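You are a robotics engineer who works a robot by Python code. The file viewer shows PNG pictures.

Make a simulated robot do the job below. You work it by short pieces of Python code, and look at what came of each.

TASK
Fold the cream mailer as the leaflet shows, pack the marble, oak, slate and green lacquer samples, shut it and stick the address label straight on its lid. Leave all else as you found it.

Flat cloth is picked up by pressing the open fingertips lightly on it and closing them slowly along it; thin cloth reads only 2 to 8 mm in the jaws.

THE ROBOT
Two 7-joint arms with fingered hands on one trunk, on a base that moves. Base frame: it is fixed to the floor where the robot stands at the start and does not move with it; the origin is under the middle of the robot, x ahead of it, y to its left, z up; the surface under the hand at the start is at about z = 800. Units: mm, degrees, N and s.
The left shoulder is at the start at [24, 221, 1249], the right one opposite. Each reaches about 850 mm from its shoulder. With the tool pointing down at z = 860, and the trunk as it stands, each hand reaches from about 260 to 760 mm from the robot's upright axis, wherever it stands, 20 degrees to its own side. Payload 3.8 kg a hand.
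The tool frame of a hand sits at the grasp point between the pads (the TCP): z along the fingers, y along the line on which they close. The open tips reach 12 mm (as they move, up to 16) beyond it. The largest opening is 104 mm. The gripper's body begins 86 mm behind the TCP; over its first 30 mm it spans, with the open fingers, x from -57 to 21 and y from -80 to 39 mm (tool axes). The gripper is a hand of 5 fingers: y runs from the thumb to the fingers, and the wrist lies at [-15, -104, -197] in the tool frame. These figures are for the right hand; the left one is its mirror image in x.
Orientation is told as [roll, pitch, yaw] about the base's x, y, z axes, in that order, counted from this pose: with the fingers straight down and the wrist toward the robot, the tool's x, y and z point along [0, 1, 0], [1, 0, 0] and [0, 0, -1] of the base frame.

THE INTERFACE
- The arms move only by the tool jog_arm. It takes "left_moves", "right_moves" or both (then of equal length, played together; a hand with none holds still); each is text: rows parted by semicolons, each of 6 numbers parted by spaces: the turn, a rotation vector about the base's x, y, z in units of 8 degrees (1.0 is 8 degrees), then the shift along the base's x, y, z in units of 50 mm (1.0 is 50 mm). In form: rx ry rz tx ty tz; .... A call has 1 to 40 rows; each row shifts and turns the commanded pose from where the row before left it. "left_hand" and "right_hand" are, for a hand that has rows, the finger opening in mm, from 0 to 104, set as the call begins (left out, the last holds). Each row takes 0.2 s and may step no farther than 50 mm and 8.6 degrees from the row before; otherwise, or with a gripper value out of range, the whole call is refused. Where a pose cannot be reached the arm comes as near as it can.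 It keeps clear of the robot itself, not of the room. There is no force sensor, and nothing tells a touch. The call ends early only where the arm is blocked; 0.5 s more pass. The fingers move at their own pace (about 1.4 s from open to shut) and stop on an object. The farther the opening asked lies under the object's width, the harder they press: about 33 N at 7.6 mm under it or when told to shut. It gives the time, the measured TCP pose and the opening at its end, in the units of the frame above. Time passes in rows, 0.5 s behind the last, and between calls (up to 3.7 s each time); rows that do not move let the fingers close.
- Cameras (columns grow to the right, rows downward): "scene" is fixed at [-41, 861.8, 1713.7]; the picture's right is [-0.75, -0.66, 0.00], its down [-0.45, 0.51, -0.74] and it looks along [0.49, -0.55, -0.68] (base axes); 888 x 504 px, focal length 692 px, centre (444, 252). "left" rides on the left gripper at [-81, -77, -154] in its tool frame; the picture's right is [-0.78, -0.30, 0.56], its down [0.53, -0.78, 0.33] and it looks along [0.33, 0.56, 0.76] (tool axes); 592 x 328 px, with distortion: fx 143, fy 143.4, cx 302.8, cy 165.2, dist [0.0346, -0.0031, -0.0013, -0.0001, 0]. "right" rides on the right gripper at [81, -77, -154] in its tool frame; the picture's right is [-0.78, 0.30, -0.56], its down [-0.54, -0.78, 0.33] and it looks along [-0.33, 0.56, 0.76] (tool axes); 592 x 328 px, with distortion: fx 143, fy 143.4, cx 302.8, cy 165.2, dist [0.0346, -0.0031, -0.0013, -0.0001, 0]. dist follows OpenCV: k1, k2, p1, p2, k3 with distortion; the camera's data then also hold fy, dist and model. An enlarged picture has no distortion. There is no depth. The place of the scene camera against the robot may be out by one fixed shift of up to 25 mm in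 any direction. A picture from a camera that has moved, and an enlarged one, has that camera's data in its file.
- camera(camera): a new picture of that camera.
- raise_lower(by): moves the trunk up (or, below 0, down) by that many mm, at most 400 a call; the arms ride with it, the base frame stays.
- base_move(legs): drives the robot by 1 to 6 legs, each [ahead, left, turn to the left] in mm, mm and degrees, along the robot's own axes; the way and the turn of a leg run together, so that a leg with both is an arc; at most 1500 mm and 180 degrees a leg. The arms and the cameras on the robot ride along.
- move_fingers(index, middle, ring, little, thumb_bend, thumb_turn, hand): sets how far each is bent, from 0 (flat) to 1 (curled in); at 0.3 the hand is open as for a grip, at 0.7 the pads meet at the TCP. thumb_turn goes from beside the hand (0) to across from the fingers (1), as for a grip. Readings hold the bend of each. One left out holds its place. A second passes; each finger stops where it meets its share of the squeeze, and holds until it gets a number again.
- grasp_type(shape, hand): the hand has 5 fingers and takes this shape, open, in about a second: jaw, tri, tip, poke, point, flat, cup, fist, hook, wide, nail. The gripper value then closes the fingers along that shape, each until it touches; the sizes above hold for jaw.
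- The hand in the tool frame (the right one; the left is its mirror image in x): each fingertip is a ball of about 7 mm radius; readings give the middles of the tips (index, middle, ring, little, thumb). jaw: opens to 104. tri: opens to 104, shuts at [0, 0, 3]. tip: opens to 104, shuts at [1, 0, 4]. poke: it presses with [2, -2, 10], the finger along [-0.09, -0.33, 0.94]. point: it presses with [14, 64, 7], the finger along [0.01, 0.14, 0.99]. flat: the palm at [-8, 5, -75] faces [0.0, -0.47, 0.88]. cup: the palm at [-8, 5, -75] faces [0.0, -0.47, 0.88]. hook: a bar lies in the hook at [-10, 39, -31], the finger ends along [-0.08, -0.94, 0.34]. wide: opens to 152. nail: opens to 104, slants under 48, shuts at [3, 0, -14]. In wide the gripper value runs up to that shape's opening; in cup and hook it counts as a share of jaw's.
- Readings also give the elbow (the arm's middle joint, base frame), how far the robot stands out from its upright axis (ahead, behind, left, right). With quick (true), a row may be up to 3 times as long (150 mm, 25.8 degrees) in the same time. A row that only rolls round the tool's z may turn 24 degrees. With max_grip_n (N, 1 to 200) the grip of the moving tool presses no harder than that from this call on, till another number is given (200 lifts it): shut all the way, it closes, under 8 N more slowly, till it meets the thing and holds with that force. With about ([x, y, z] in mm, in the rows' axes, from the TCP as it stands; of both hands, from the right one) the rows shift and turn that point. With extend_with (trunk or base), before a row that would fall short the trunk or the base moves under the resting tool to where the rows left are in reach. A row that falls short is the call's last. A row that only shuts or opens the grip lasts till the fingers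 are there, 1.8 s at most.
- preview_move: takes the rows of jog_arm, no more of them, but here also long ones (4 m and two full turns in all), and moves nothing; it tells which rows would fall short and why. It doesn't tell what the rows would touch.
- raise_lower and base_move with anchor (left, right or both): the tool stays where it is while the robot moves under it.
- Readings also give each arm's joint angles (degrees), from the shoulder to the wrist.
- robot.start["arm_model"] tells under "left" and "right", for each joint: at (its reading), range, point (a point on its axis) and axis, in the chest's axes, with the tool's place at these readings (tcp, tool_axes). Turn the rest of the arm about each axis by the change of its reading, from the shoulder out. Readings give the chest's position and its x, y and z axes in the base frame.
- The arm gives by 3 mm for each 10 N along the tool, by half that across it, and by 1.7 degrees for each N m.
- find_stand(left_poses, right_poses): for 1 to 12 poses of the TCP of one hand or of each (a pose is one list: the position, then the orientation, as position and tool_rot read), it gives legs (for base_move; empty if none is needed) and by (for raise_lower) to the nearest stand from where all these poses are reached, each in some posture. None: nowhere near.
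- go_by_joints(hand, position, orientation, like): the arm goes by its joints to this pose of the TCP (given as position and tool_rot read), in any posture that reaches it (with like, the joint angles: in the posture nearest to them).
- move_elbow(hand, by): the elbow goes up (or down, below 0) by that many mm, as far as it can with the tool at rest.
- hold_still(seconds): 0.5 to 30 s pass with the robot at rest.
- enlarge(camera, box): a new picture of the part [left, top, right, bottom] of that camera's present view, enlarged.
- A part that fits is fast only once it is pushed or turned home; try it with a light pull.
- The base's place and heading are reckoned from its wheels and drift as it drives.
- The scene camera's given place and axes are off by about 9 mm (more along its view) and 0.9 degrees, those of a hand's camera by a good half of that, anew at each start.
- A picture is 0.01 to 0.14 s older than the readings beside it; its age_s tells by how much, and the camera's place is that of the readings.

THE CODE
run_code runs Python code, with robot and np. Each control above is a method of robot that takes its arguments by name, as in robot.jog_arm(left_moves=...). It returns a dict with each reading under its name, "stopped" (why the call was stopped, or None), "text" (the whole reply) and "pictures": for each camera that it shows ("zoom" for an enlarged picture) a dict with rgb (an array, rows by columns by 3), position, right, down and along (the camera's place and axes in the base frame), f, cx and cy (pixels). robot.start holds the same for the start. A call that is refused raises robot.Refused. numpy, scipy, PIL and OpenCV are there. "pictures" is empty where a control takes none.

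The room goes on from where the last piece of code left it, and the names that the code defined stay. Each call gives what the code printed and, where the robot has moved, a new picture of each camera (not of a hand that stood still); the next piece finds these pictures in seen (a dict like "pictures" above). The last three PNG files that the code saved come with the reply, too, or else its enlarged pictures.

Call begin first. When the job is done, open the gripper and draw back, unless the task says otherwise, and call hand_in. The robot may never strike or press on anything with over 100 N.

Request:
begin()

```text
The code runs in /workdir/runs/start0.
time_s: 0.0
left_position: [317.3, 361.1, 995.1]
left_tool_rot: [-0.1, 0.1, -0.2]
left_grip_width: 103.9
left_shape: jaw
left_bend: [0.3, 0.3, 0.3, 0.3, 0.3, 0.97]
left_fingertips: [[-6.1, 57.7, 2.5], [11.6, 59.0, 4.5], [27.3, 60.2, 0.1], [42.6, 56.8, -19.4], [0.5, -59.1, 1.9]]
left_joint angles: [-21.3, 26.2, 37.6, 143.8, 44.8, -91.0, 1.9]
left_elbow: [-58.1, 365.8, 1007.1]
right_position: [492.1, 66.0, 1097.0]
right_tool_rot: [0.0, -0.1, -0.2]
right_grip_width: 103.4
right_shape: jaw
right_bend: [0.3, 0.3, 0.3, 0.3, 0.3, 0.97]
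right_fingertips: [[5.8, 57.5, 3.5], [-10.0, 59.6, 4.1], [-27.4, 58.9, 0.0], [-43.6, 57.6, -18.4], [0.3, -58.3, 2.3]]
right_joint angles: [99.7, 15.2, -89.9, 96.8, -119.9, 85.9, -97.3]
right_elbow: [312.3, -269.3, 1284.5]
trunk travel left (down, up): [-322.0, 134.0]
robot x, y, heading: [4.3, -0.7, -0.3]
stands out: [569.0, 316.0, 433.0, 323.0]
chest position: [-16.1, -0.4, 1251.2]
chest axes: [[0.9988, 0.0, -0.0492], [0.0, 1.0, -0.0001], [0.0492, 0.0001, 0.9988]]
at 0 s; pictures: scene, right, left
```

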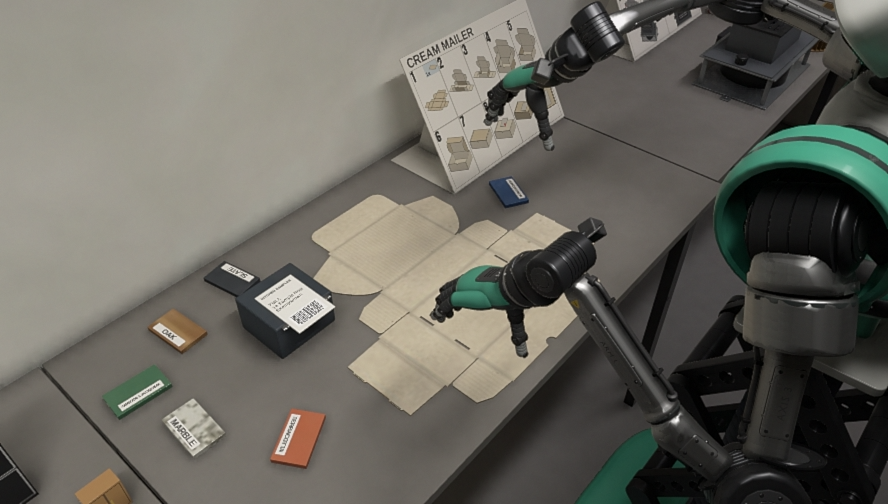

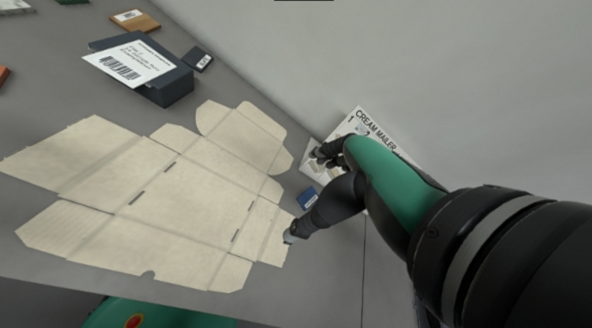

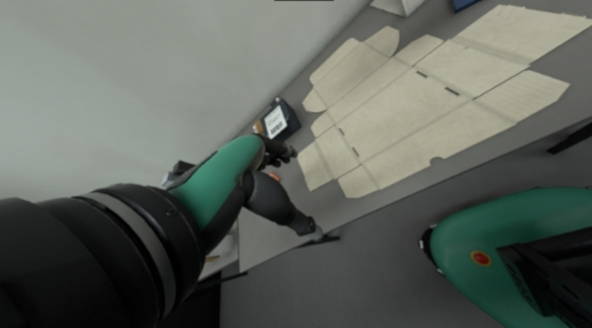

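```python
from PIL import Image
import json
print(robot.start.keys())
print(robot.start['text'])
r = robot.enlarge(camera='scene', box=[390,0,590,200])
print(r['text'])
print({k:v for k,v in r['pictures']['zoom'].items() if k!='rgb'}, r['pictures']['zoom']['rgb'].shape)
```

```text
dict_keys(['stopped', 'text', 'time_s', 'left_position', 'left_tool_rot', 'left_grip_width', 'left_shape', 'left_bend', 'left_fingertips', 'left_joint angles', 'left_elbow', 'right_position', 'right_tool_rot', 'right_grip_width', 'right_shape', 'right_bend', 'right_fingertips', 'right_joint angles', 'right_elbow', 'trunk travel left (down, up)', 'robot x, y, heading', 'stands out', 'chest position', 'chest axes', 'pictures', 'arm_model'])
time_s: 0.0
left_position: [317.3, 361.1, 995.1]
left_tool_rot: [-0.1, 0.1, -0.2]
left_grip_width: 103.9
left_shape: jaw
left_bend: [0.3, 0.3, 0.3, 0.3, 0.3, 0.97]
left_fingertips: [[-6.1, 57.7, 2.5], [11.6, 59.0, 4.5], [27.3, 60.2, 0.1], [42.6, 56.8, -19.4], [0.5, -59.1, 1.9]]
left_joint angles: [-21.3, 26.2, 37.6, 143.8, 44.8, -91.0, 1.9]
left_elbow: [-58.1, 365.8, 1007.1]
right_position: [492.1, 66.0, 1097.0]
right_tool_rot: [0.0, -0.1, -0.2]
right_grip_width: 103.4
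right_shape: jaw
right_bend: [0.3, 0.3, 0.3, 0.3, 0.3, 0.97]
right_fingertips: [[5.8, 57.5, 3.5], [-10.0, 59.6, 4.1], [-27.4, 58.9, 0.0], [-43.6, 57.6, -18.4], [0.3, -58.3, 2.3]]
right_joint angles: [99.7, 15.2, -89.9, 96.8, -119.9, 85.9, -97.3]
right_elbow: [312.3, -269.3, 1284.5]
trunk travel left (down, up): [-322.0, 134.0]
robot x, y, heading: [4.3, -0.7, -0.3]
stands out: [569.0, 316.0, 433.0, 323.0]
chest position: [-16.1, -0.4, 1251.2]
chest axes: [[0.9988, 0.0, -0.0492], [0.0, 1.0, -0.0001], [0.0492, 0.0001, 0.9988]]
2.52 times; it has an f, cx and cy of its own
{'position': array([ -41. ,  861.8, 1713.7]), 'right': array([-0.7475, -0.6642,  0.    ]), 'down': array([-0.4491,  0.5055, -0.7367]), 'along': array([ 0.4893, -0.5507, -0.6762]), 'f': 1744.8, 'cx': 328.1, 'cy': 635.0, 'age_s': 0.042} (504, 888, 3)
at 0 s; pictures: 002_zoom.png
```

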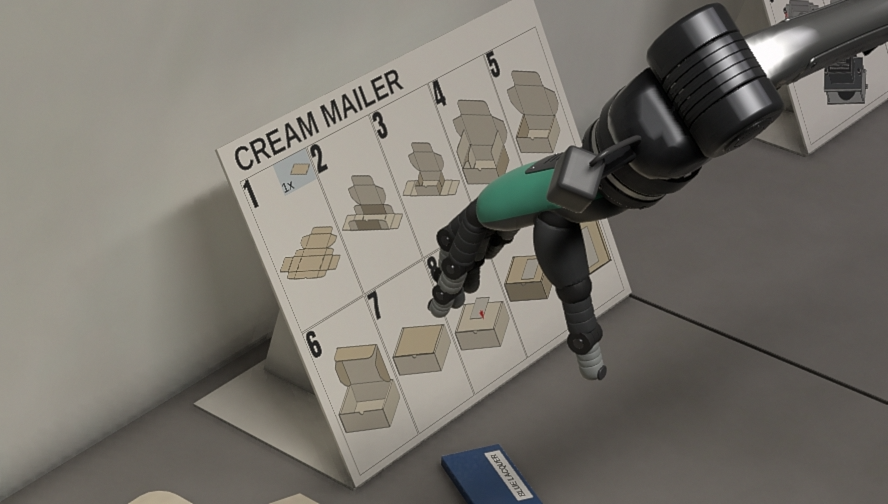

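```python
import numpy as np, cv2
from scipy.spatial.transform import Rotation as Rot
np.set_printoptions(precision=1, suppress=True, linewidth=160)
R0=np.array([[0,1,0],[1,0,0],[0,0,-1.]]).T
def rpy2R(rpy): return Rot.from_euler('xyz',rpy,degrees=True).as_matrix()@R0
def R2rpy(R): return Rot.from_matrix(R@R0.T).as_euler('xyz',degrees=True)
last=dict(robot.start)
def upd(r):
    for k,v in r.items():
        if k not in('pictures',): last[k]=v
    return r
def pose(h): return np.array(last[h+'_position'],float), rpy2R(last[h+'_tool_rot'])
def state():
    for h in('left','right'):
        print(h,last[h+'_position'],last[h+'_tool_rot'],'w',last[h+'_grip_width'],last[h+'_shape'],'J',last[h+'_joint angles'],'el',last[h+'_elbow'])
    print('t',last['time_s'],'base',last['robot x, y, heading'],'chest',last['chest position'],'stopped',last.get('stopped'))
print(robot.start['arm_model'])
print(robot.start['pictures']['right'].keys())
for c in ('left','right'): print({k:v for k,v in robot.start['pictures'][c].items() if k!='rgb'})
r=robot.preview_move(right_moves='0 0 0 -2 -5 1')
print(r['text'])
```

```text
{'left': {'at': [-21.32, 26.21, 37.6, 143.81, 44.8, -91.0, 1.91], 'range': [[-66.0, 170.0], [-23.0, 147.0], [-147.0, 147.0], [2.0, 144.0], [-164.0, 164.0], [-115.0, 115.0], [-172.0, 172.0]], 'point': [[39.8, 152.0, 0.3], [39.8, 221.0, 0.3], [11.2, 259.7, -73.0], [-30.7, 366.2, -244.9], [63.0, 383.4, -191.9], [231.8, 376.0, -46.3], [267.0, 375.9, -88.6]], 'axis': [[0.0, -1.0, -0.0001], [0.9316, 0.0, -0.3635], [0.3261, -0.4417, 0.8358], [0.4412, -0.7108, -0.5478], [-0.7568, 0.0333, -0.6528], [-0.0268, -0.9994, -0.02], [-0.6397, 0.0017, 0.7686]], 'slides': [False, False, False, False, False, False, False], 'tcp': [345.6, 360.6, -238.2], 'tool_axes': [[0.0011, 1.0, -0.0013],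 [0.9988, -0.001, 0.0483], [0.0483, -0.0014, -0.9988]]}, 'right': {'at': [99.65, 15.23, -89.87, 96.84, -119.87, 85.94, -97.29], 'range': [[-66.0, 170.0], [-23.0, 147.0], [-147.0, 147.0], [2.0, 144.0], [-164.0, 164.0], [-115.0, 115.0], [-172.0, 172.0]], 'point': [[39.8, -152.2, 0.2], [39.8, -221.2, 0.2], [123.1, -244.2, 14.4], [325.2, -269.4, 48.9], [369.1, -169.9, 56.6], [401.1, 50.8, 62.6], [436.3, 50.7, 20.3]], 'axis': [[0.0, -1.0, -0.0001], [0.1679, 0.0001, -0.9858], [0.9512, -0.2627, 0.1619], [-0.1684, -0.0023, 0.9857], [0.1435, 0.9893, 0.0268], [-0.7618, 0.1277, -0.6351], [0.6403, -0.0005, -0.7682]], 'slides': [False, False, False, False, False, False, False], 'tcp': [515.1, 65.7, -129.3], 'tool_axes': [[0.0009, 1.0, 0.0002], [0.9988, -0.0009, 0.049], [0.049, 0.0001, -0.9988]]}}
dict_keys(['position', 'right', 'down', 'along', 'f', 'cx', 'cy', 'fy', 'dist', 'model', 'age_s', 'rgb'])
{'position': array([ 241. ,  280.7, 1151.3]), 'right': array([-0.3, -0.8, -0.6]), 'down': array([-0.8,  0.5, -0.3]), 'along': array([ 0.6,  0.3, -0.8]), 'f': 143.0, 'cx': 302.8, 'cy': 165.2, 'fy': 143.4, 'dist': array([ 0., -0., -0., -0.,  0.]), 'model': 'radial', 'age_s': 0.044}
{'position': array([ 415.9,  146.9, 1251.4]), 'right': array([ 0.3, -0.8,  0.6]), 'down': array([-0.8, -0.5, -0.3]), 'along': array([ 0.6, -0.3, -0.8]), 'f': 143.0, 'cx': 302.8, 'cy': 165.2, 'fy': 143.4, 'dist': array([ 0., -0., -0., -0.,  0.]), 'model': 'radial', 'age_s': 0.017}
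every row is in reach
right fingertips at the last pose, as now bent (base frame): [[451.0, -178.0, 1144.0], [452.0, -195.0, 1143.0], [452.0, -212.0, 1147.0], [450.0, -227.0, 1166.0], [334.0, -184.0, 1145.0]]
at 0 s; pictures: scene
```

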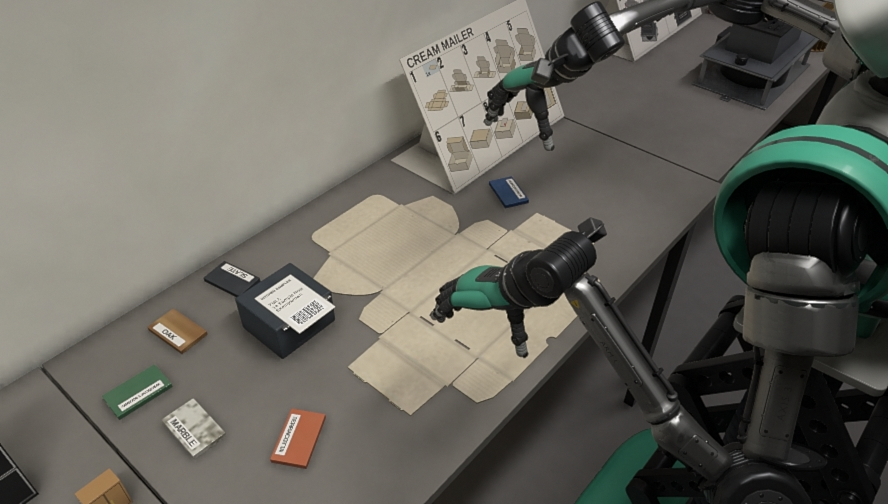

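```python
cmd={h:pose(h) for h in('left','right')}
def sync(h=None):
    for k in ([h] if h else ['left','right']): cmd[k]=pose(k)
def asR(o):
    o=np.array(o,float)
    return rpy2R(o) if o.shape==(3,) else o
def nsteps(a,b,v,w):
    d=np.linalg.norm(b[0]-a[0]); ang=np.degrees(Rot.from_matrix(b[1]@a[1].T).magnitude())
    return max(1,int(np.ceil(d/v-1e-6)),int(np.ceil(ang/w-1e-6)))
def interp(a,b,n):
    rv=Rot.from_matrix(b[1]@a[1].T).as_rotvec()
    return [(a[0]+(b[0]-a[0])*(i+1)/n, Rot.from_rotvec(rv*(i+1)/n).as_matrix()@a[1]) for i in range(n)]
def rows_of(start,ps):
    out=[];p,R=start
    for q,Q in ps:
        rv=np.degrees(Rot.from_matrix(Q@R.T).as_rotvec())/8; t=(q-p)/50
        out.append(' '.join('%.4f'%x for x in list(rv)+list(t))); p,R=q,Q
    return out
def build(L=None,Rr=None,v=40,w=8):
    W={}
    if L is not None: W['left']=L
    if Rr is not None: W['right']=Rr
    n=max(len(x) for x in W.values())
    cur={h:cmd[h] for h in W}; P={h:[] for h in W}
    for i in range(n):
        tg={}
        for h in W:
            if i<len(W[h]) and W[h][i] is not None:
                p,o=W[h][i]
                tg[h]=(cur[h][0] if p is None else np.array(p,float), cur[h][1] if o is None else asR(o))
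            else: tg[h]=cur[h]
        k=max(nsteps(cur[h],tg[h],v,w) for h in W)
        for h in W:
            P[h]+=interp(cur[h],tg[h],k); cur[h]=tg[h]
    return P
def go(L=None,R=None,v=40,w=8,lh=None,rh=None,quiet=False,**kw):
    """L,R: lists of (pos,orient) waypoints"""
    if L is not None and isinstance(L,tuple): L=[L]
    if R is not None and isinstance(R,tuple): R=[R]
    P=build(L,R,v,w)
    n=len(next(iter(P.values())))
    for s in range(0,n,40):
        a=dict(kw)
        for h in P: a[h+'_moves']=';'.join(rows_of(cmd[h],P[h][s:s+40]))
        if s==0:
            if lh is not None: a['left_hand']=lh
            if rh is not None: a['right_hand']=rh
        r=upd(robot.jog_arm(**a))
        for h in P: cmd[h]=P[h][min(n,s+40)-1]
        bad=r['stopped'] is not None
        for h in P:
            p,Rm=pose(h); e=p-cmd[h][0]; ea=np.degrees(Rot.from_matrix(Rm@cmd[h][1].T).as_rotvec())
            if not quiet or bad: print(h,'at',p,np.array(last[h+'_tool_rot']),'err',e,ea,'w',last[h+'_grip_width'])
        if bad:
            print('STOPPED',r['stopped']); print(r['text'][:600])
            for h in P: sync(h)
            return r
    return r
def prev(L=None,R=None,v=40,w=8):
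    if L is not None and isinstance(L,tuple): L=[L]
    if R is not None and isinstance(R,tuple): R=[R]
    P=build(L,R,1e4,1e3)
    a={h+'_moves':';'.join(rows_of(cmd[h],P[h])) for h in P}
    print(robot.preview_move(**a)['text'])
def save(img,name): Image.fromarray(img).save(name)
def zoom(cam,box,name=None):
    z=robot.enlarge(camera=cam,box=[int(b) for b in box])['pictures']['zoom']
    if name: save(z['rgb'],name)
    return z
def snap(cam): return robot.camera(camera=cam)['pictures'][cam]
def ray(pic,u,v):
    if 'dist' in pic and pic.get('dist') is not None:
        K=np.array([[pic['f'],0,pic['cx']],[0,pic['fy'],pic['cy']],[0,0,1.]])
        x,y=cv2.undistortPointsIter(np.array([[[u,v]]],float),K,np.array(pic['dist'],float),None,None,(3,100,1e-9))[0,0]
    else: x,y=(u-pic['cx'])/pic['f'],(v-pic['cy'])/pic.get('fy',pic['f'])
    d=np.array(pic['along'])+x*np.array(pic['right'])+y*np.array(pic['down'])
    return np.array(pic['position'],float),d/np.linalg.norm(d)
def onz(pic,u,v,z=800):
    o,d=ray(pic,u,v); return o+d*(z-o[2])/d[2]
def proj(pic,P):
    P=np.atleast_2d(np.array(P,float))-np.array(pic['position'])
    x=P@np.array(pic['right']);y=P@np.array(pic['down']);z=P@np.array(pic['along'])
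    x=x/z;y=y/z
    if pic.get('dist') is not None:
        k1,k2,p1,p2,k3=pic['dist']; r2=x*x+y*y; c=1+k1*r2+k2*r2**2+k3*r2**3
        x,y=x*c+2*p1*x*y+p2*(r2+2*x*x), y*c+p1*(r2+2*y*y)+2*p2*x*y
    return np.stack([pic['f']*x+pic['cx'],pic.get('fy',pic['f'])*y+pic['cy']],1)
def tri(obs):
    A=np.zeros((3,3));b=np.zeros(3);rs=[]
    for pic,u,v in obs:
        o,d=ray(pic,u,v);M=np.eye(3)-np.outer(d,d);A+=M;b+=M@o;rs.append((o,M))
    p=np.linalg.solve(A,b); return p,[round(float(np.linalg.norm(M@(p-o))),1) for o,M in rs]
S0=robot.start['pictures']
for n,(u,v) in dict(leafBL=(455,193),leafBR=(566,117),blue=(508,192),lidtip=(345,212),frontnotch=(551,340),marble=(194,426),oak=(178,330),slate=(232,277),green=(137,391),terra=(298,438),disp=(286,355)).items(): print(n,onz(S0['scene'],u,v))
r=go(R=([400,-230,1100],[0,0,0]))
state()
z=zoom('scene',[395,0,575,195],'a.png')
```

```text
leafBL [727.1 -38.3 800. ]
leafBR [ 722.7 -452.9  800. ]
blue [ 644.1 -116.9  800. ]
lidtip [856.1 162.5 800. ]
frontnotch [334.9 162.6 800. ]
marble [644.6 666.8 800. ]
oak [832.6 574.7 800. ]
slate [871.6 434.  800. ]
green [769.  690.3 800. ]
terra [509.1 574.5 800. ]
disp [648.6 485.1 800. ]
right at [ 400.3 -227.  1099.9] [ 0.1 -0.2 -0.1] err [ 0.3  3.  -0.1] [ 0.1 -0.2 -0.1] w 103.9
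left [317.1, 361.0, 995.0] [-0.1, 0.0, -0.1] w 103.9 jaw J [-21.3, 26.2, 37.6, 143.8, 44.8, -90.9, 1.9] el [-58.1, 365.8, 1007.1]
right [400.3, -227.0, 1099.9] [0.1, -0.2, -0.1] w 103.9 jaw J [98.8, 80.9, -85.7, 138.7, -113.5, 76.6, -119.5] el [100.1, -504.9, 1260.4]
t 2.1 base [4.2, -0.7, -0.3] chest [-16.5, -0.6, 1251.2] stopped None
at 2 s; pictures: scene, right, a.png
```

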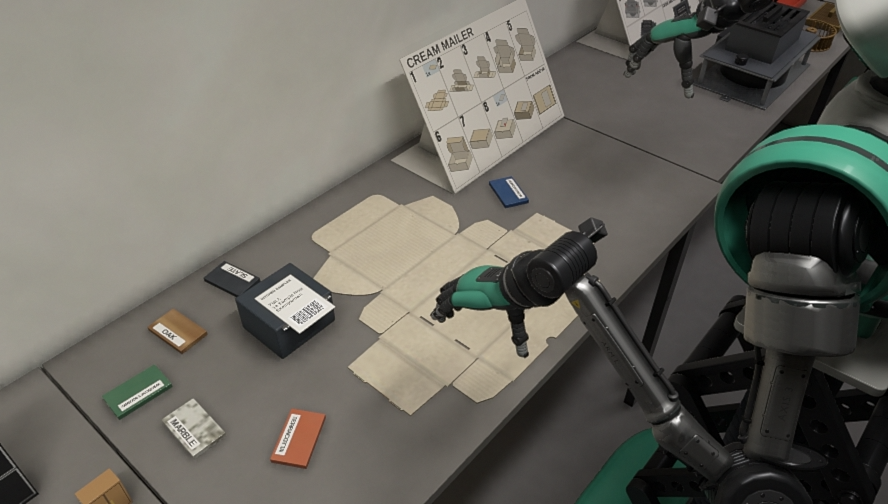

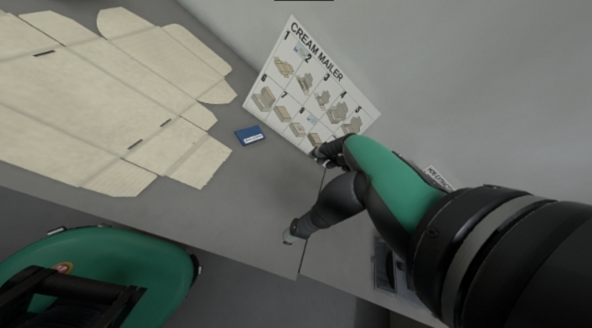

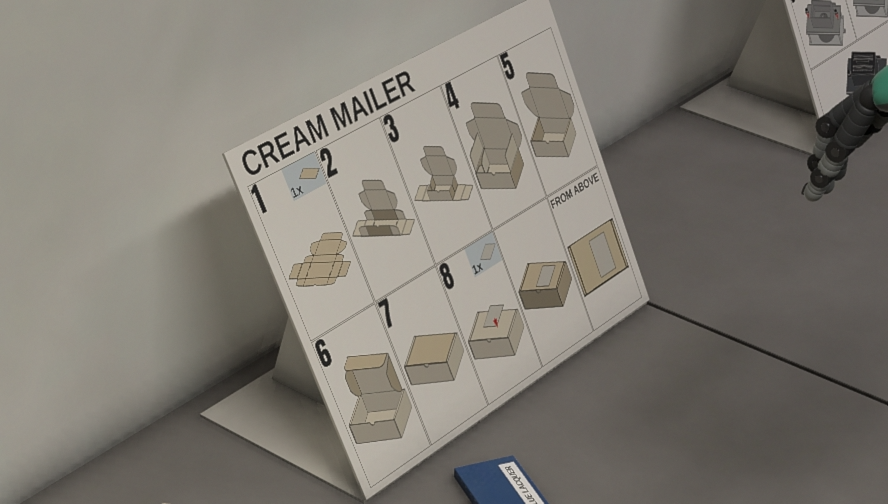

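```python
zs=[zoom('scene',b) for b in ([405,45,553,129],[440,10,588,94],[425,105,573,189],[440,60,588,144])]
sc=seen['scene']
# leaflet corners in the scene picture
cor=np.array([[400.5,60],[524,-3],[566,117],[455,193]],float)
def sc2z(z,pts):
    s=z['f']/sc['f']; return (pts-[sc['cx'],sc['cy']])*s+[z['cx'],z['cy']]
W,H=1800,1260
out=np.zeros((H,W,3),np.uint8)
for z in zs:
    Hm=cv2.getPerspectiveTransform(sc2z(z,cor).astype('f4'),np.array([[0,0],[W,0],[W,H],[0,H]],'f4'))
    im=cv2.warpPerspective(z['rgb'],Hm,(W,H),flags=cv2.INTER_CUBIC); m=cv2.warpPerspective(np.ones(z['rgb'].shape[:2],np.uint8),Hm,(W,H))>0
    m=cv2.erode(m.astype('u1'),np.ones((9,9),'u1'))>0
    out[m]=im[m]
save(out,'a.png')
```

```text
at 2 s; pictures: a.png
```

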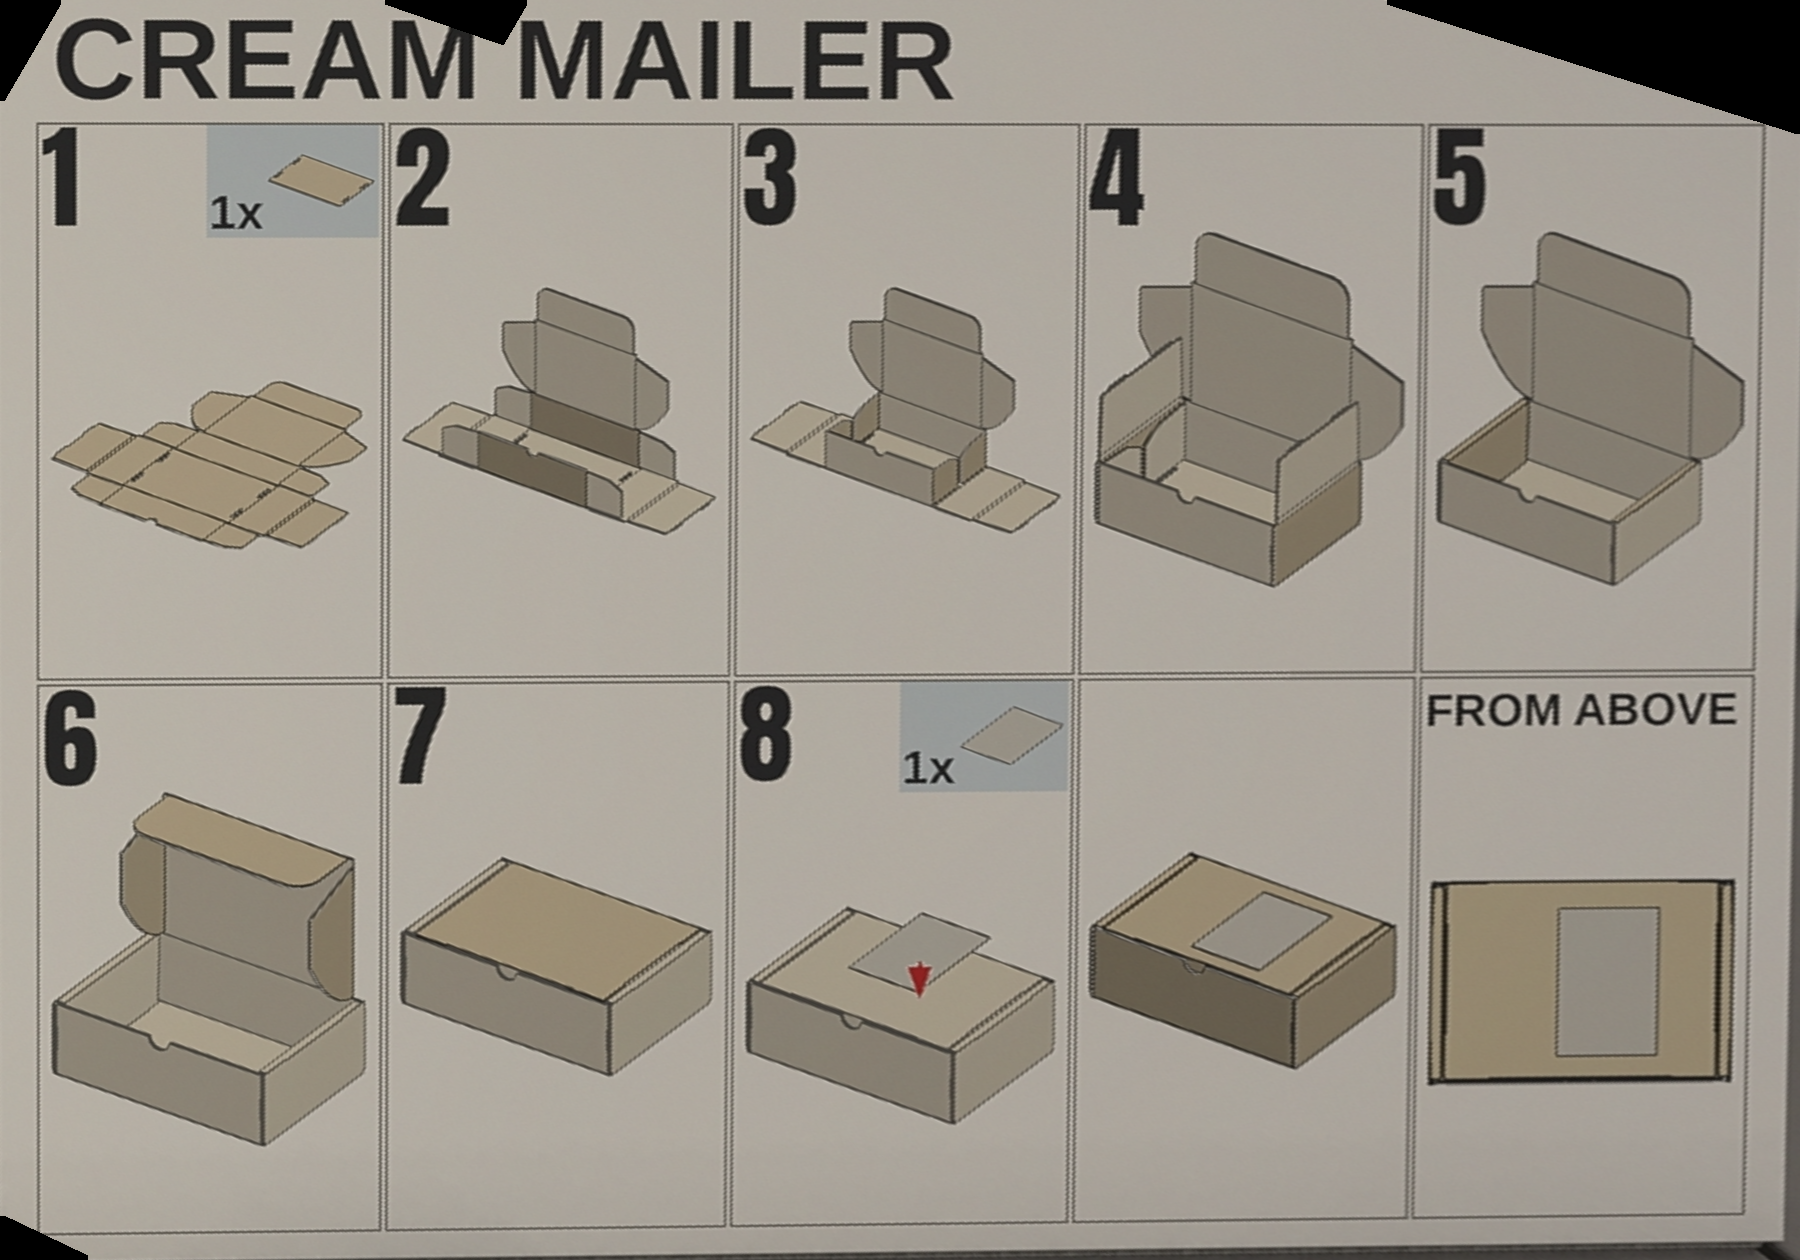

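```python
def ortho(pics,x0,x1,y0,y1,z=800,s=2.0,grid=50):
    # picture: up = +x, left = +y
    if isinstance(pics,dict): pics=[pics]
    H=int((x1-x0)*s);W=int((y1-y0)*s)
    vv,uu=np.mgrid[0:H,0:W]
    P=np.stack([x1-vv/s,y1-uu/s,np.full(vv.shape,float(z))],-1).reshape(-1,3)
    out=np.zeros((H,W,3),np.uint8)
    for pic in pics:
        uv=proj(pic,P).reshape(H,W,2).astype('f4')
        front=((P-pic['position'])@np.array(pic['along'])).reshape(H,W)>1
        im=cv2.remap(pic['rgb'],uv[...,0],uv[...,1],cv2.INTER_CUBIC)
        h,w=pic['rgb'].shape[:2]
        m=front&(uv[...,0]>1)&(uv[...,0]<w-2)&(uv[...,1]>1)&(uv[...,1]<h-2)
        out[m]=im[m]
    if grid:
        for x in range(int(np.ceil(x0/grid)*grid),int(x1)+1,grid):
            v=int((x1-x)*s); cv2.putText(out,str(x),(2,v+4),0,0.45,(255,255,0),1)
            for y in range(int(np.ceil(y0/grid)*grid),int(y1)+1,grid):
                u=int((y1-y)*s); cv2.drawMarker(out,(u,v),(255,0,0),cv2.MARKER_CROSS,7,1)
        for y in range(int(np.ceil(y0/grid)*grid),int(y1)+1,grid):
            u=int((y1-y)*s); cv2.putText(out,str(y),(u-14,12),0,0.45,(255,255,0),1)
    return out
r=go(L=([330,560,1100],[0,0,0]))
zs=[zoom('scene',b) for b in ([290,170,620,430],[300,180,480,282],[420,200,600,302],[330,270,510,372],[340,320,520,422],[430,290,610,392])]
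save(ortho(zs,280,920,-140,500,s=2),'a.png')
```

```text
left at [ 329.   559.  1101.6] [-0.2  0.1 -0.2] err [-1.  -1.   1.6] [-0.2  0.1 -0.2] w 103.9
at 4 s; pictures: scene, left, a.png
```

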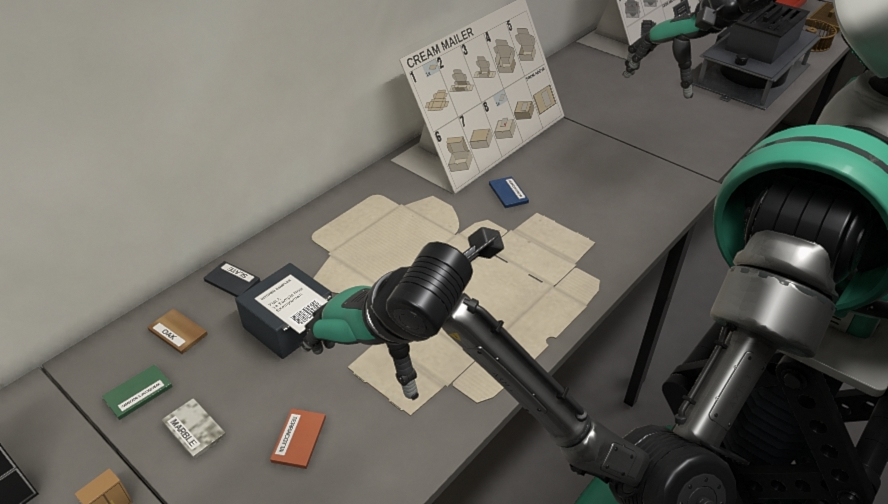

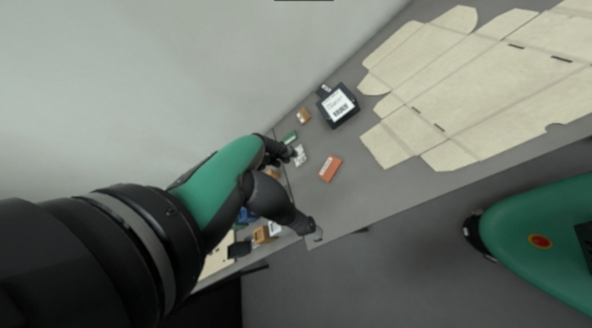

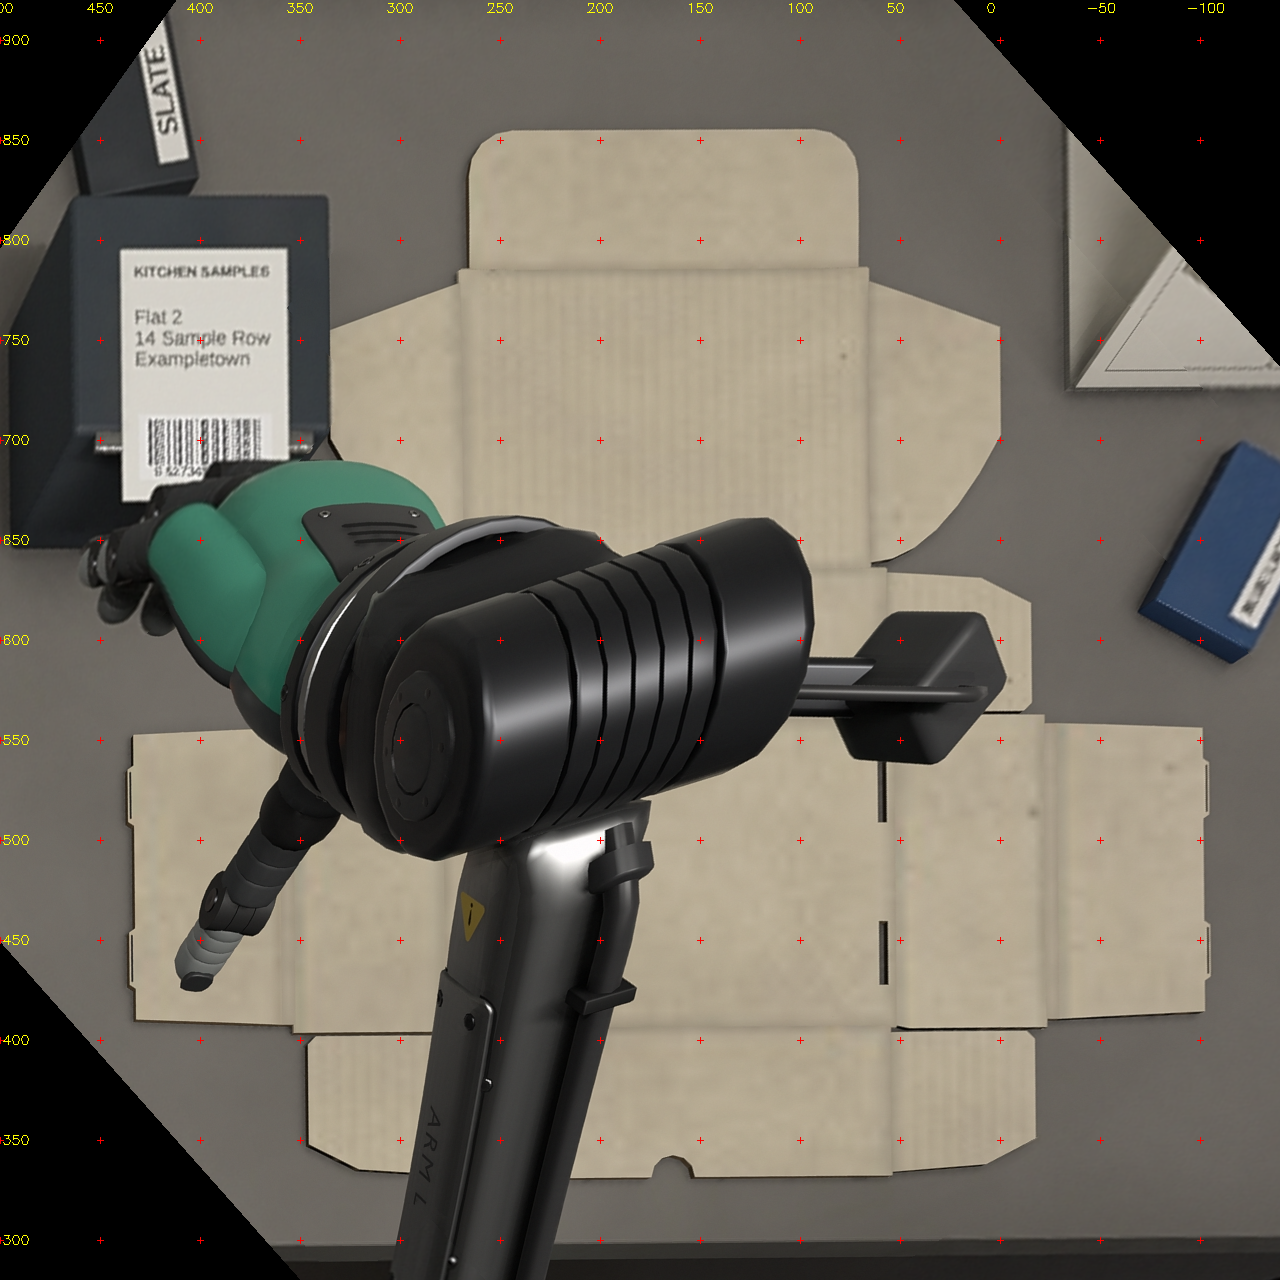

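```python
prev(L=([200,700,1000],[0,0,30]))
r=go(L=([200,700,1000],[0,0,30]))
zs=[zoom('scene',b) for b in ([290,170,620,430],[300,180,480,282],[420,200,600,302],[330,270,510,372],[340,320,520,422],[430,290,610,392])]
ZS0=zs
save(ortho(zs,280,920,-140,500,s=2),'a.png')
state()
```

```text
every row is in reach
left fingertips at the last pose, as now bent (base frame): [[254.0, 723.0, 998.0], [246.0, 738.0, 997.0], [238.0, 754.0, 1001.0], [228.0, 765.0, 1020.0], [149.0, 670.0, 999.0]]
left at [ 199.2  699.5 1001.7] [ 0.  -0.1 29.8] err [-0.8 -0.5  1.7] [ 0.  -0.1 -0.2] w 103.9
left [199.2, 699.5, 1001.7] [0.0, -0.1, 29.8] w 103.9 jaw J [-15.7, 34.9, 75.6, 98.8, 48.6, -90.3, -22.5] el [-43.4, 412.4, 1035.0]
right [400.1, -227.2, 1100.1] [0.0, -0.1, -0.2] w 103.9 jaw J [98.8, 80.7, -85.7, 138.7, -113.5, 76.8, -119.4] el [100.7, -504.9, 1260.4]
t 5.8 base [4.3, -0.7, -0.3] chest [-16.0, -0.6, 1251.2] stopped None
at 6 s; pictures: scene, left, a.png
```

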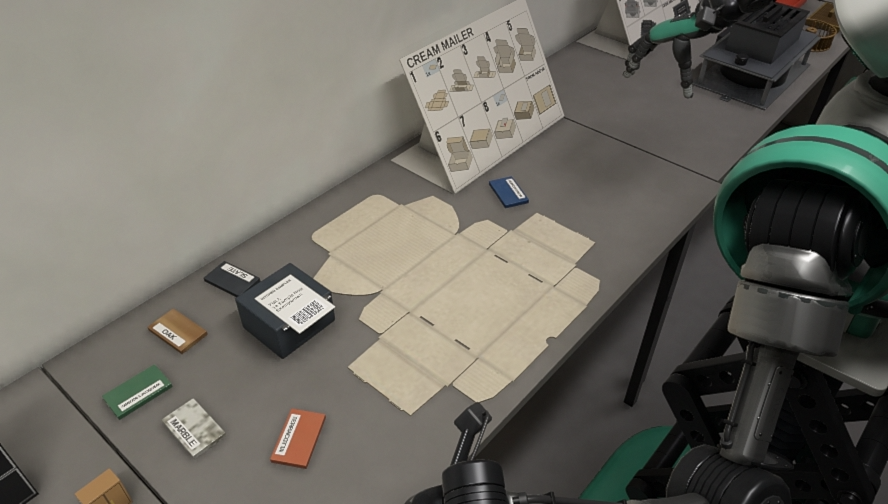

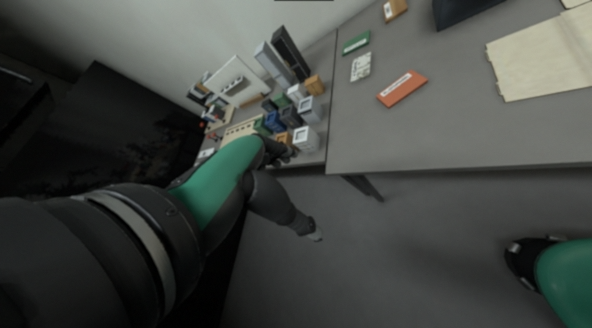

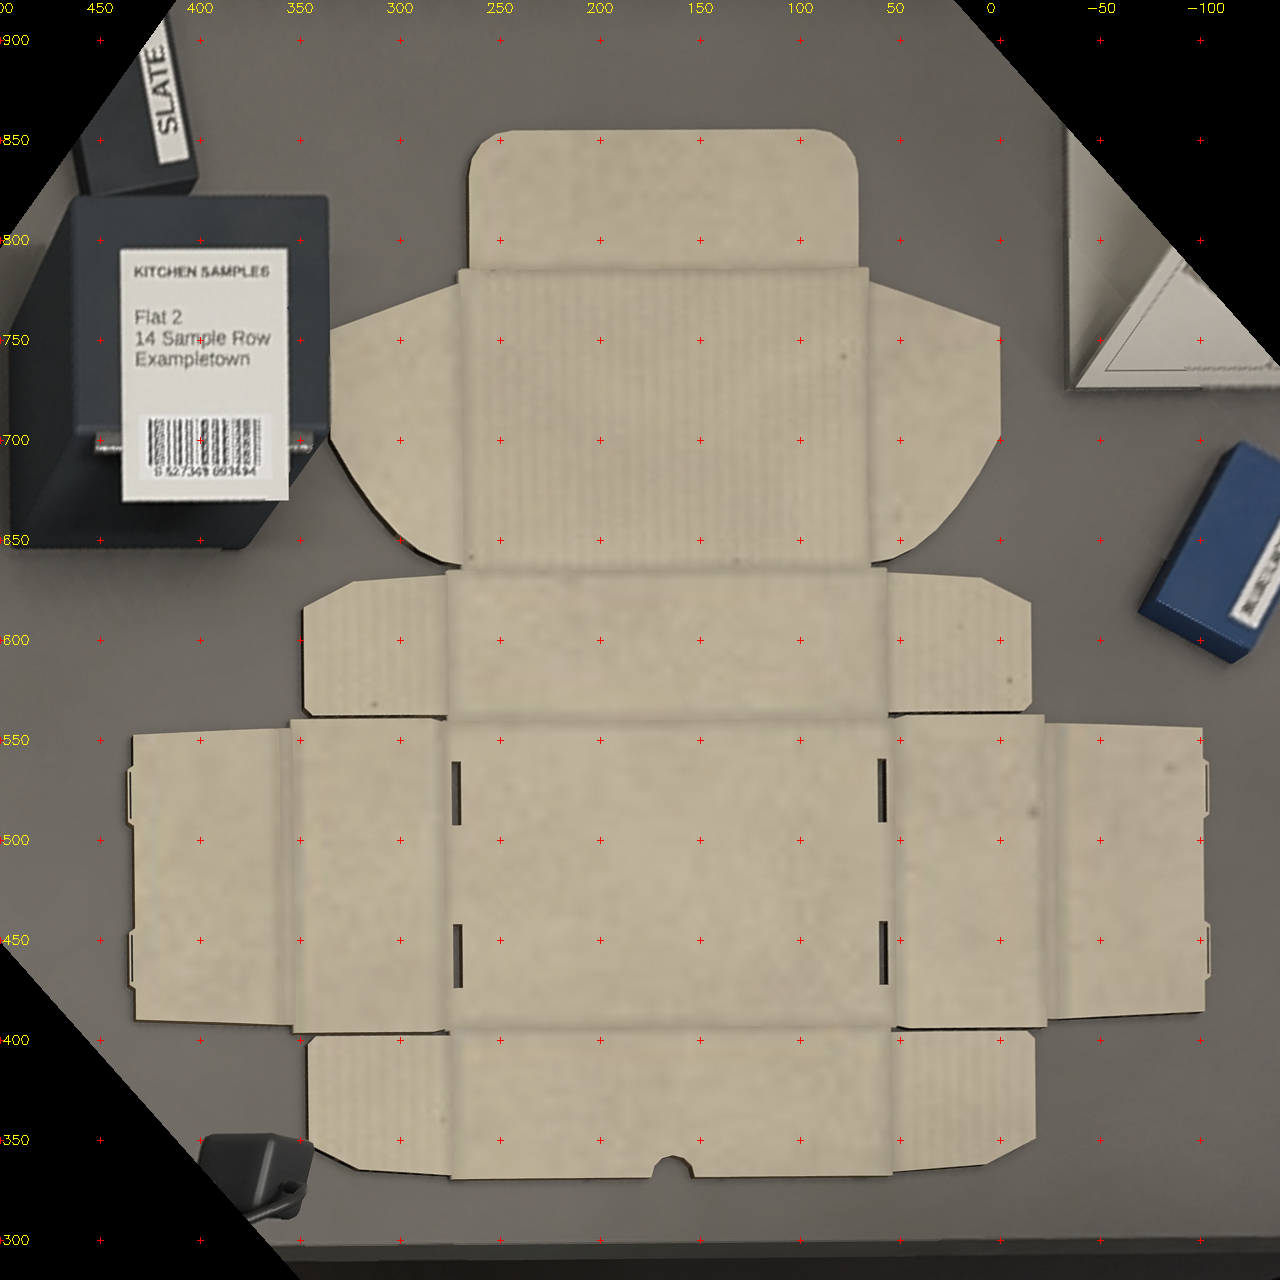

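```python
CAL=[]
def grab(h,boxes=([0,0,592,328],)):
    for b in boxes:
        z=zoom(h,b); CAL.append((h,z,pose(h)))
    return z
ims=[]
for p,o in [([470,-20,1000],[0,0,0]),([520,40,960],[0,0,35]),([480,60,1020],[20,0,10]),([560,0,1000],[0,15,50])]:
    prev(R=(p,o))
    r=go(R=(p,o))
    upd(robot.hold_still(seconds=0.5))
    pic=snap('right'); CAL.append(('right',pic,pose('right'))); ims.append(pic['rgb'])
    grab('right',([0,0,296,168],[0,150,296,318],[150,0,446,168]))
save(np.vstack([np.hstack(ims[:2]),np.hstack(ims[2:])]),'a.png')
state()
```

```text
every row is in reach
right fingertips at the last pose, as now bent (base frame): [[529.0, -14.0, 997.0], [530.0, -31.0, 996.0], [530.0, -48.0, 1000.0], [528.0, -63.0, 1019.0], [412.0, -20.0, 998.0]]
right at [471.1 -19.8 998.3] [ 0.   0.  -0.2] err [ 1.1  0.2 -1.7] [ 0.   0.  -0.2] w 103.9
every row is in reach
right fingertips at the last pose, as now bent (base frame): [[565.0, 78.0, 957.0], [575.0, 65.0, 956.0], [585.0, 51.0, 960.0], [592.0, 37.0, 979.0], [472.0, 6.0, 958.0]]
right at [520.6  38.4 961. ] [-0.2  0.2 35.2] err [ 0.6 -1.6  1. ] [-0.3  0.   0.2] w 103.9
every row is in reach
right fingertips at the last pose, as now bent (base frame): [[536.0, 77.0, 1019.0], [540.0, 61.0, 1012.0], [543.0, 44.0, 1010.0], [545.0, 24.0, 1023.0], [422.0, 50.0, 1018.0]]
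right at [ 480.9   57.2 1018.5] [19.9 -0.2 10.1] err [ 0.9 -2.8 -1.5] [-0.1 -0.2  0.1] w 103.9
right hand would fall short: row 1 (row 1: joint 7 at its end (1 is at the shoulder); short by 9.0 mm and 4.0 degrees; another posture of the arm reaches the last pose; with extend_with the robot looks for a place from which the rows are in reach)
right fingertips at the last pose, as now bent (base frame): [[591.0, 46.0, 982.0], [605.0, 36.0, 980.0], [619.0, 26.0, 984.0], [632.0, 18.0, 1003.0], [524.0, -44.0, 1013.0]]
right at [ 553.2    4.7 1000.3] [ 1.4 13.3 46.7] err [-6.8  4.7  0.3] [ 2.2 -0.1 -3.6] w 103.9
left [199.3, 699.6, 1001.6] [0.0, -0.2, 30.4] w 103.9 jaw J [-15.7, 34.8, 75.6, 99.1, 48.3, -90.3, -21.9] el [-39.4, 409.6, 1033.0]
right [553.4, 5.2, 999.8] [1.4, 13.2, 46.5] w 103.9 jaw J [92.5, 20.0, -95.1, 73.2, -90.6, 61.1, -172.2] el [306.8, -295.9, 1245.1]
t 14.6 base [4.3, -0.7, -0.3] chest [-16.0, 0.5, 1250.9] stopped None
at 15 s; pictures: scene, right, a.png
```

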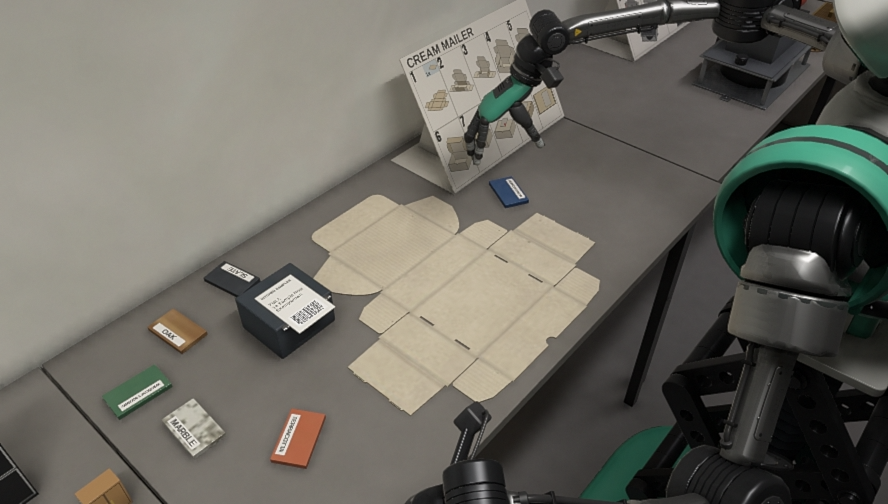

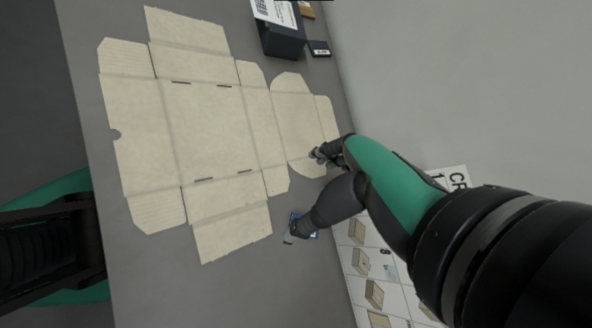

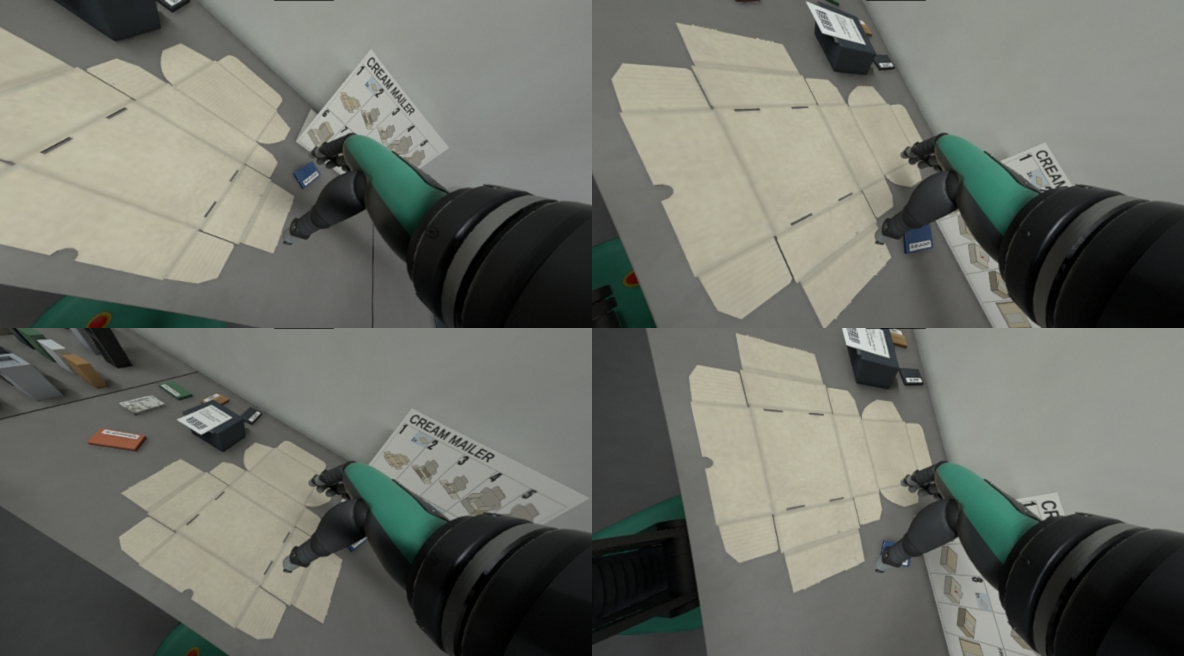

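```python
sync('right')
r=go(R=([420,-200,1050],[0,0,0]))
ims=[]
for p,o in [([420,400,1050],[0,0,0]),([500,300,970],[0,0,-35]),([480,260,1020],[-20,0,-10]),([560,300,1000],[0,10,-55])]:
    prev(L=(p,o))
    r=go(L=(p,o))
    upd(robot.hold_still(seconds=0.5))
    if np.linalg.norm(pose('left')[0]-cmd['left'][0])>5: sync('left')
    pic=snap('left'); CAL.append(('left',pic,pose('left'))); ims.append(pic['rgb'])
    grab('left',([296,0,592,168],[296,150,592,318],[150,0,446,168]))
save(np.vstack([np.hstack(ims[:2]),np.hstack(ims[2:])]),'a.png')
state()
```

```text
right at [ 420.9 -199.4 1052.8] [ 0.2 -0.1  0.1] err [0.9 0.6 2.8] [ 0.2 -0.1  0.1] w 103.9
every row is in reach
left fingertips at the last pose, as now bent (base frame): [[478.0, 393.0, 1048.0], [479.0, 410.0, 1047.0], [480.0, 427.0, 1051.0], [477.0, 442.0, 1070.0], [361.0, 399.0, 1049.0]]
left at [ 420.   399.4 1050.8] [ 0.2 -0.2  0. ] err [ 0.  -0.6  0.8] [ 0.2 -0.2  0. ] w 103.9
every row is in reach
left fingertips at the last pose, as now bent (base frame): [[544.0, 261.0, 968.0], [555.0, 274.0, 967.0], [566.0, 288.0, 971.0], [572.0, 302.0, 990.0], [452.0, 333.0, 969.0]]
left at [498.4 298.7 971.5] [ -0.1  -0.3 -35.2] err [-1.6 -1.3  1.5] [-0.3 -0.2 -0.2] w 103.9
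every row is in reach
left fingertips at the last pose, as now bent (base frame): [[536.0, 243.0, 1020.0], [540.0, 258.0, 1013.0], [544.0, 275.0, 1011.0], [544.0, 296.0, 1024.0], [422.0, 269.0, 1019.0]]
left at [ 479.1  258.4 1019.8] [-20.1   0.1  -9.8] err [-0.9 -1.6 -0.2] [-0.1  0.1  0.2] w 103.9
every row is in reach
left fingertips at the last pose, as now bent (base frame): [[588.0, 249.0, 988.0], [602.0, 258.0, 987.0], [617.0, 267.0, 991.0], [630.0, 275.0, 1010.0], [527.0, 347.0, 1009.0]]
left at [ 560.3  299.  1000.9] [ -0.1  10.1 -54.9] err [ 0.3 -1.   0.9] [0.  0.1 0.1] w 103.9
left [561.1, 300.5, 999.6] [0.0, 10.0, -54.9] w 103.9 jaw J [49.6, 34.2, -18.3, 74.1, 60.4, -94.5, -43.9] el [221.2, 379.2, 1102.8]
right [421.3, -199.6, 1052.7] [-0.1, 0.0, 0.2] w 103.9 jaw J [102.9, 72.6, -101.0, 135.2, -122.9, 71.1, -111.1] el [135.2, -489.6, 1265.8]
t 25.8 base [4.3, -0.7, -0.3] chest [-15.3, 0.8, 1253.6] stopped None
at 26 s; pictures: scene, right, left, a.png
```

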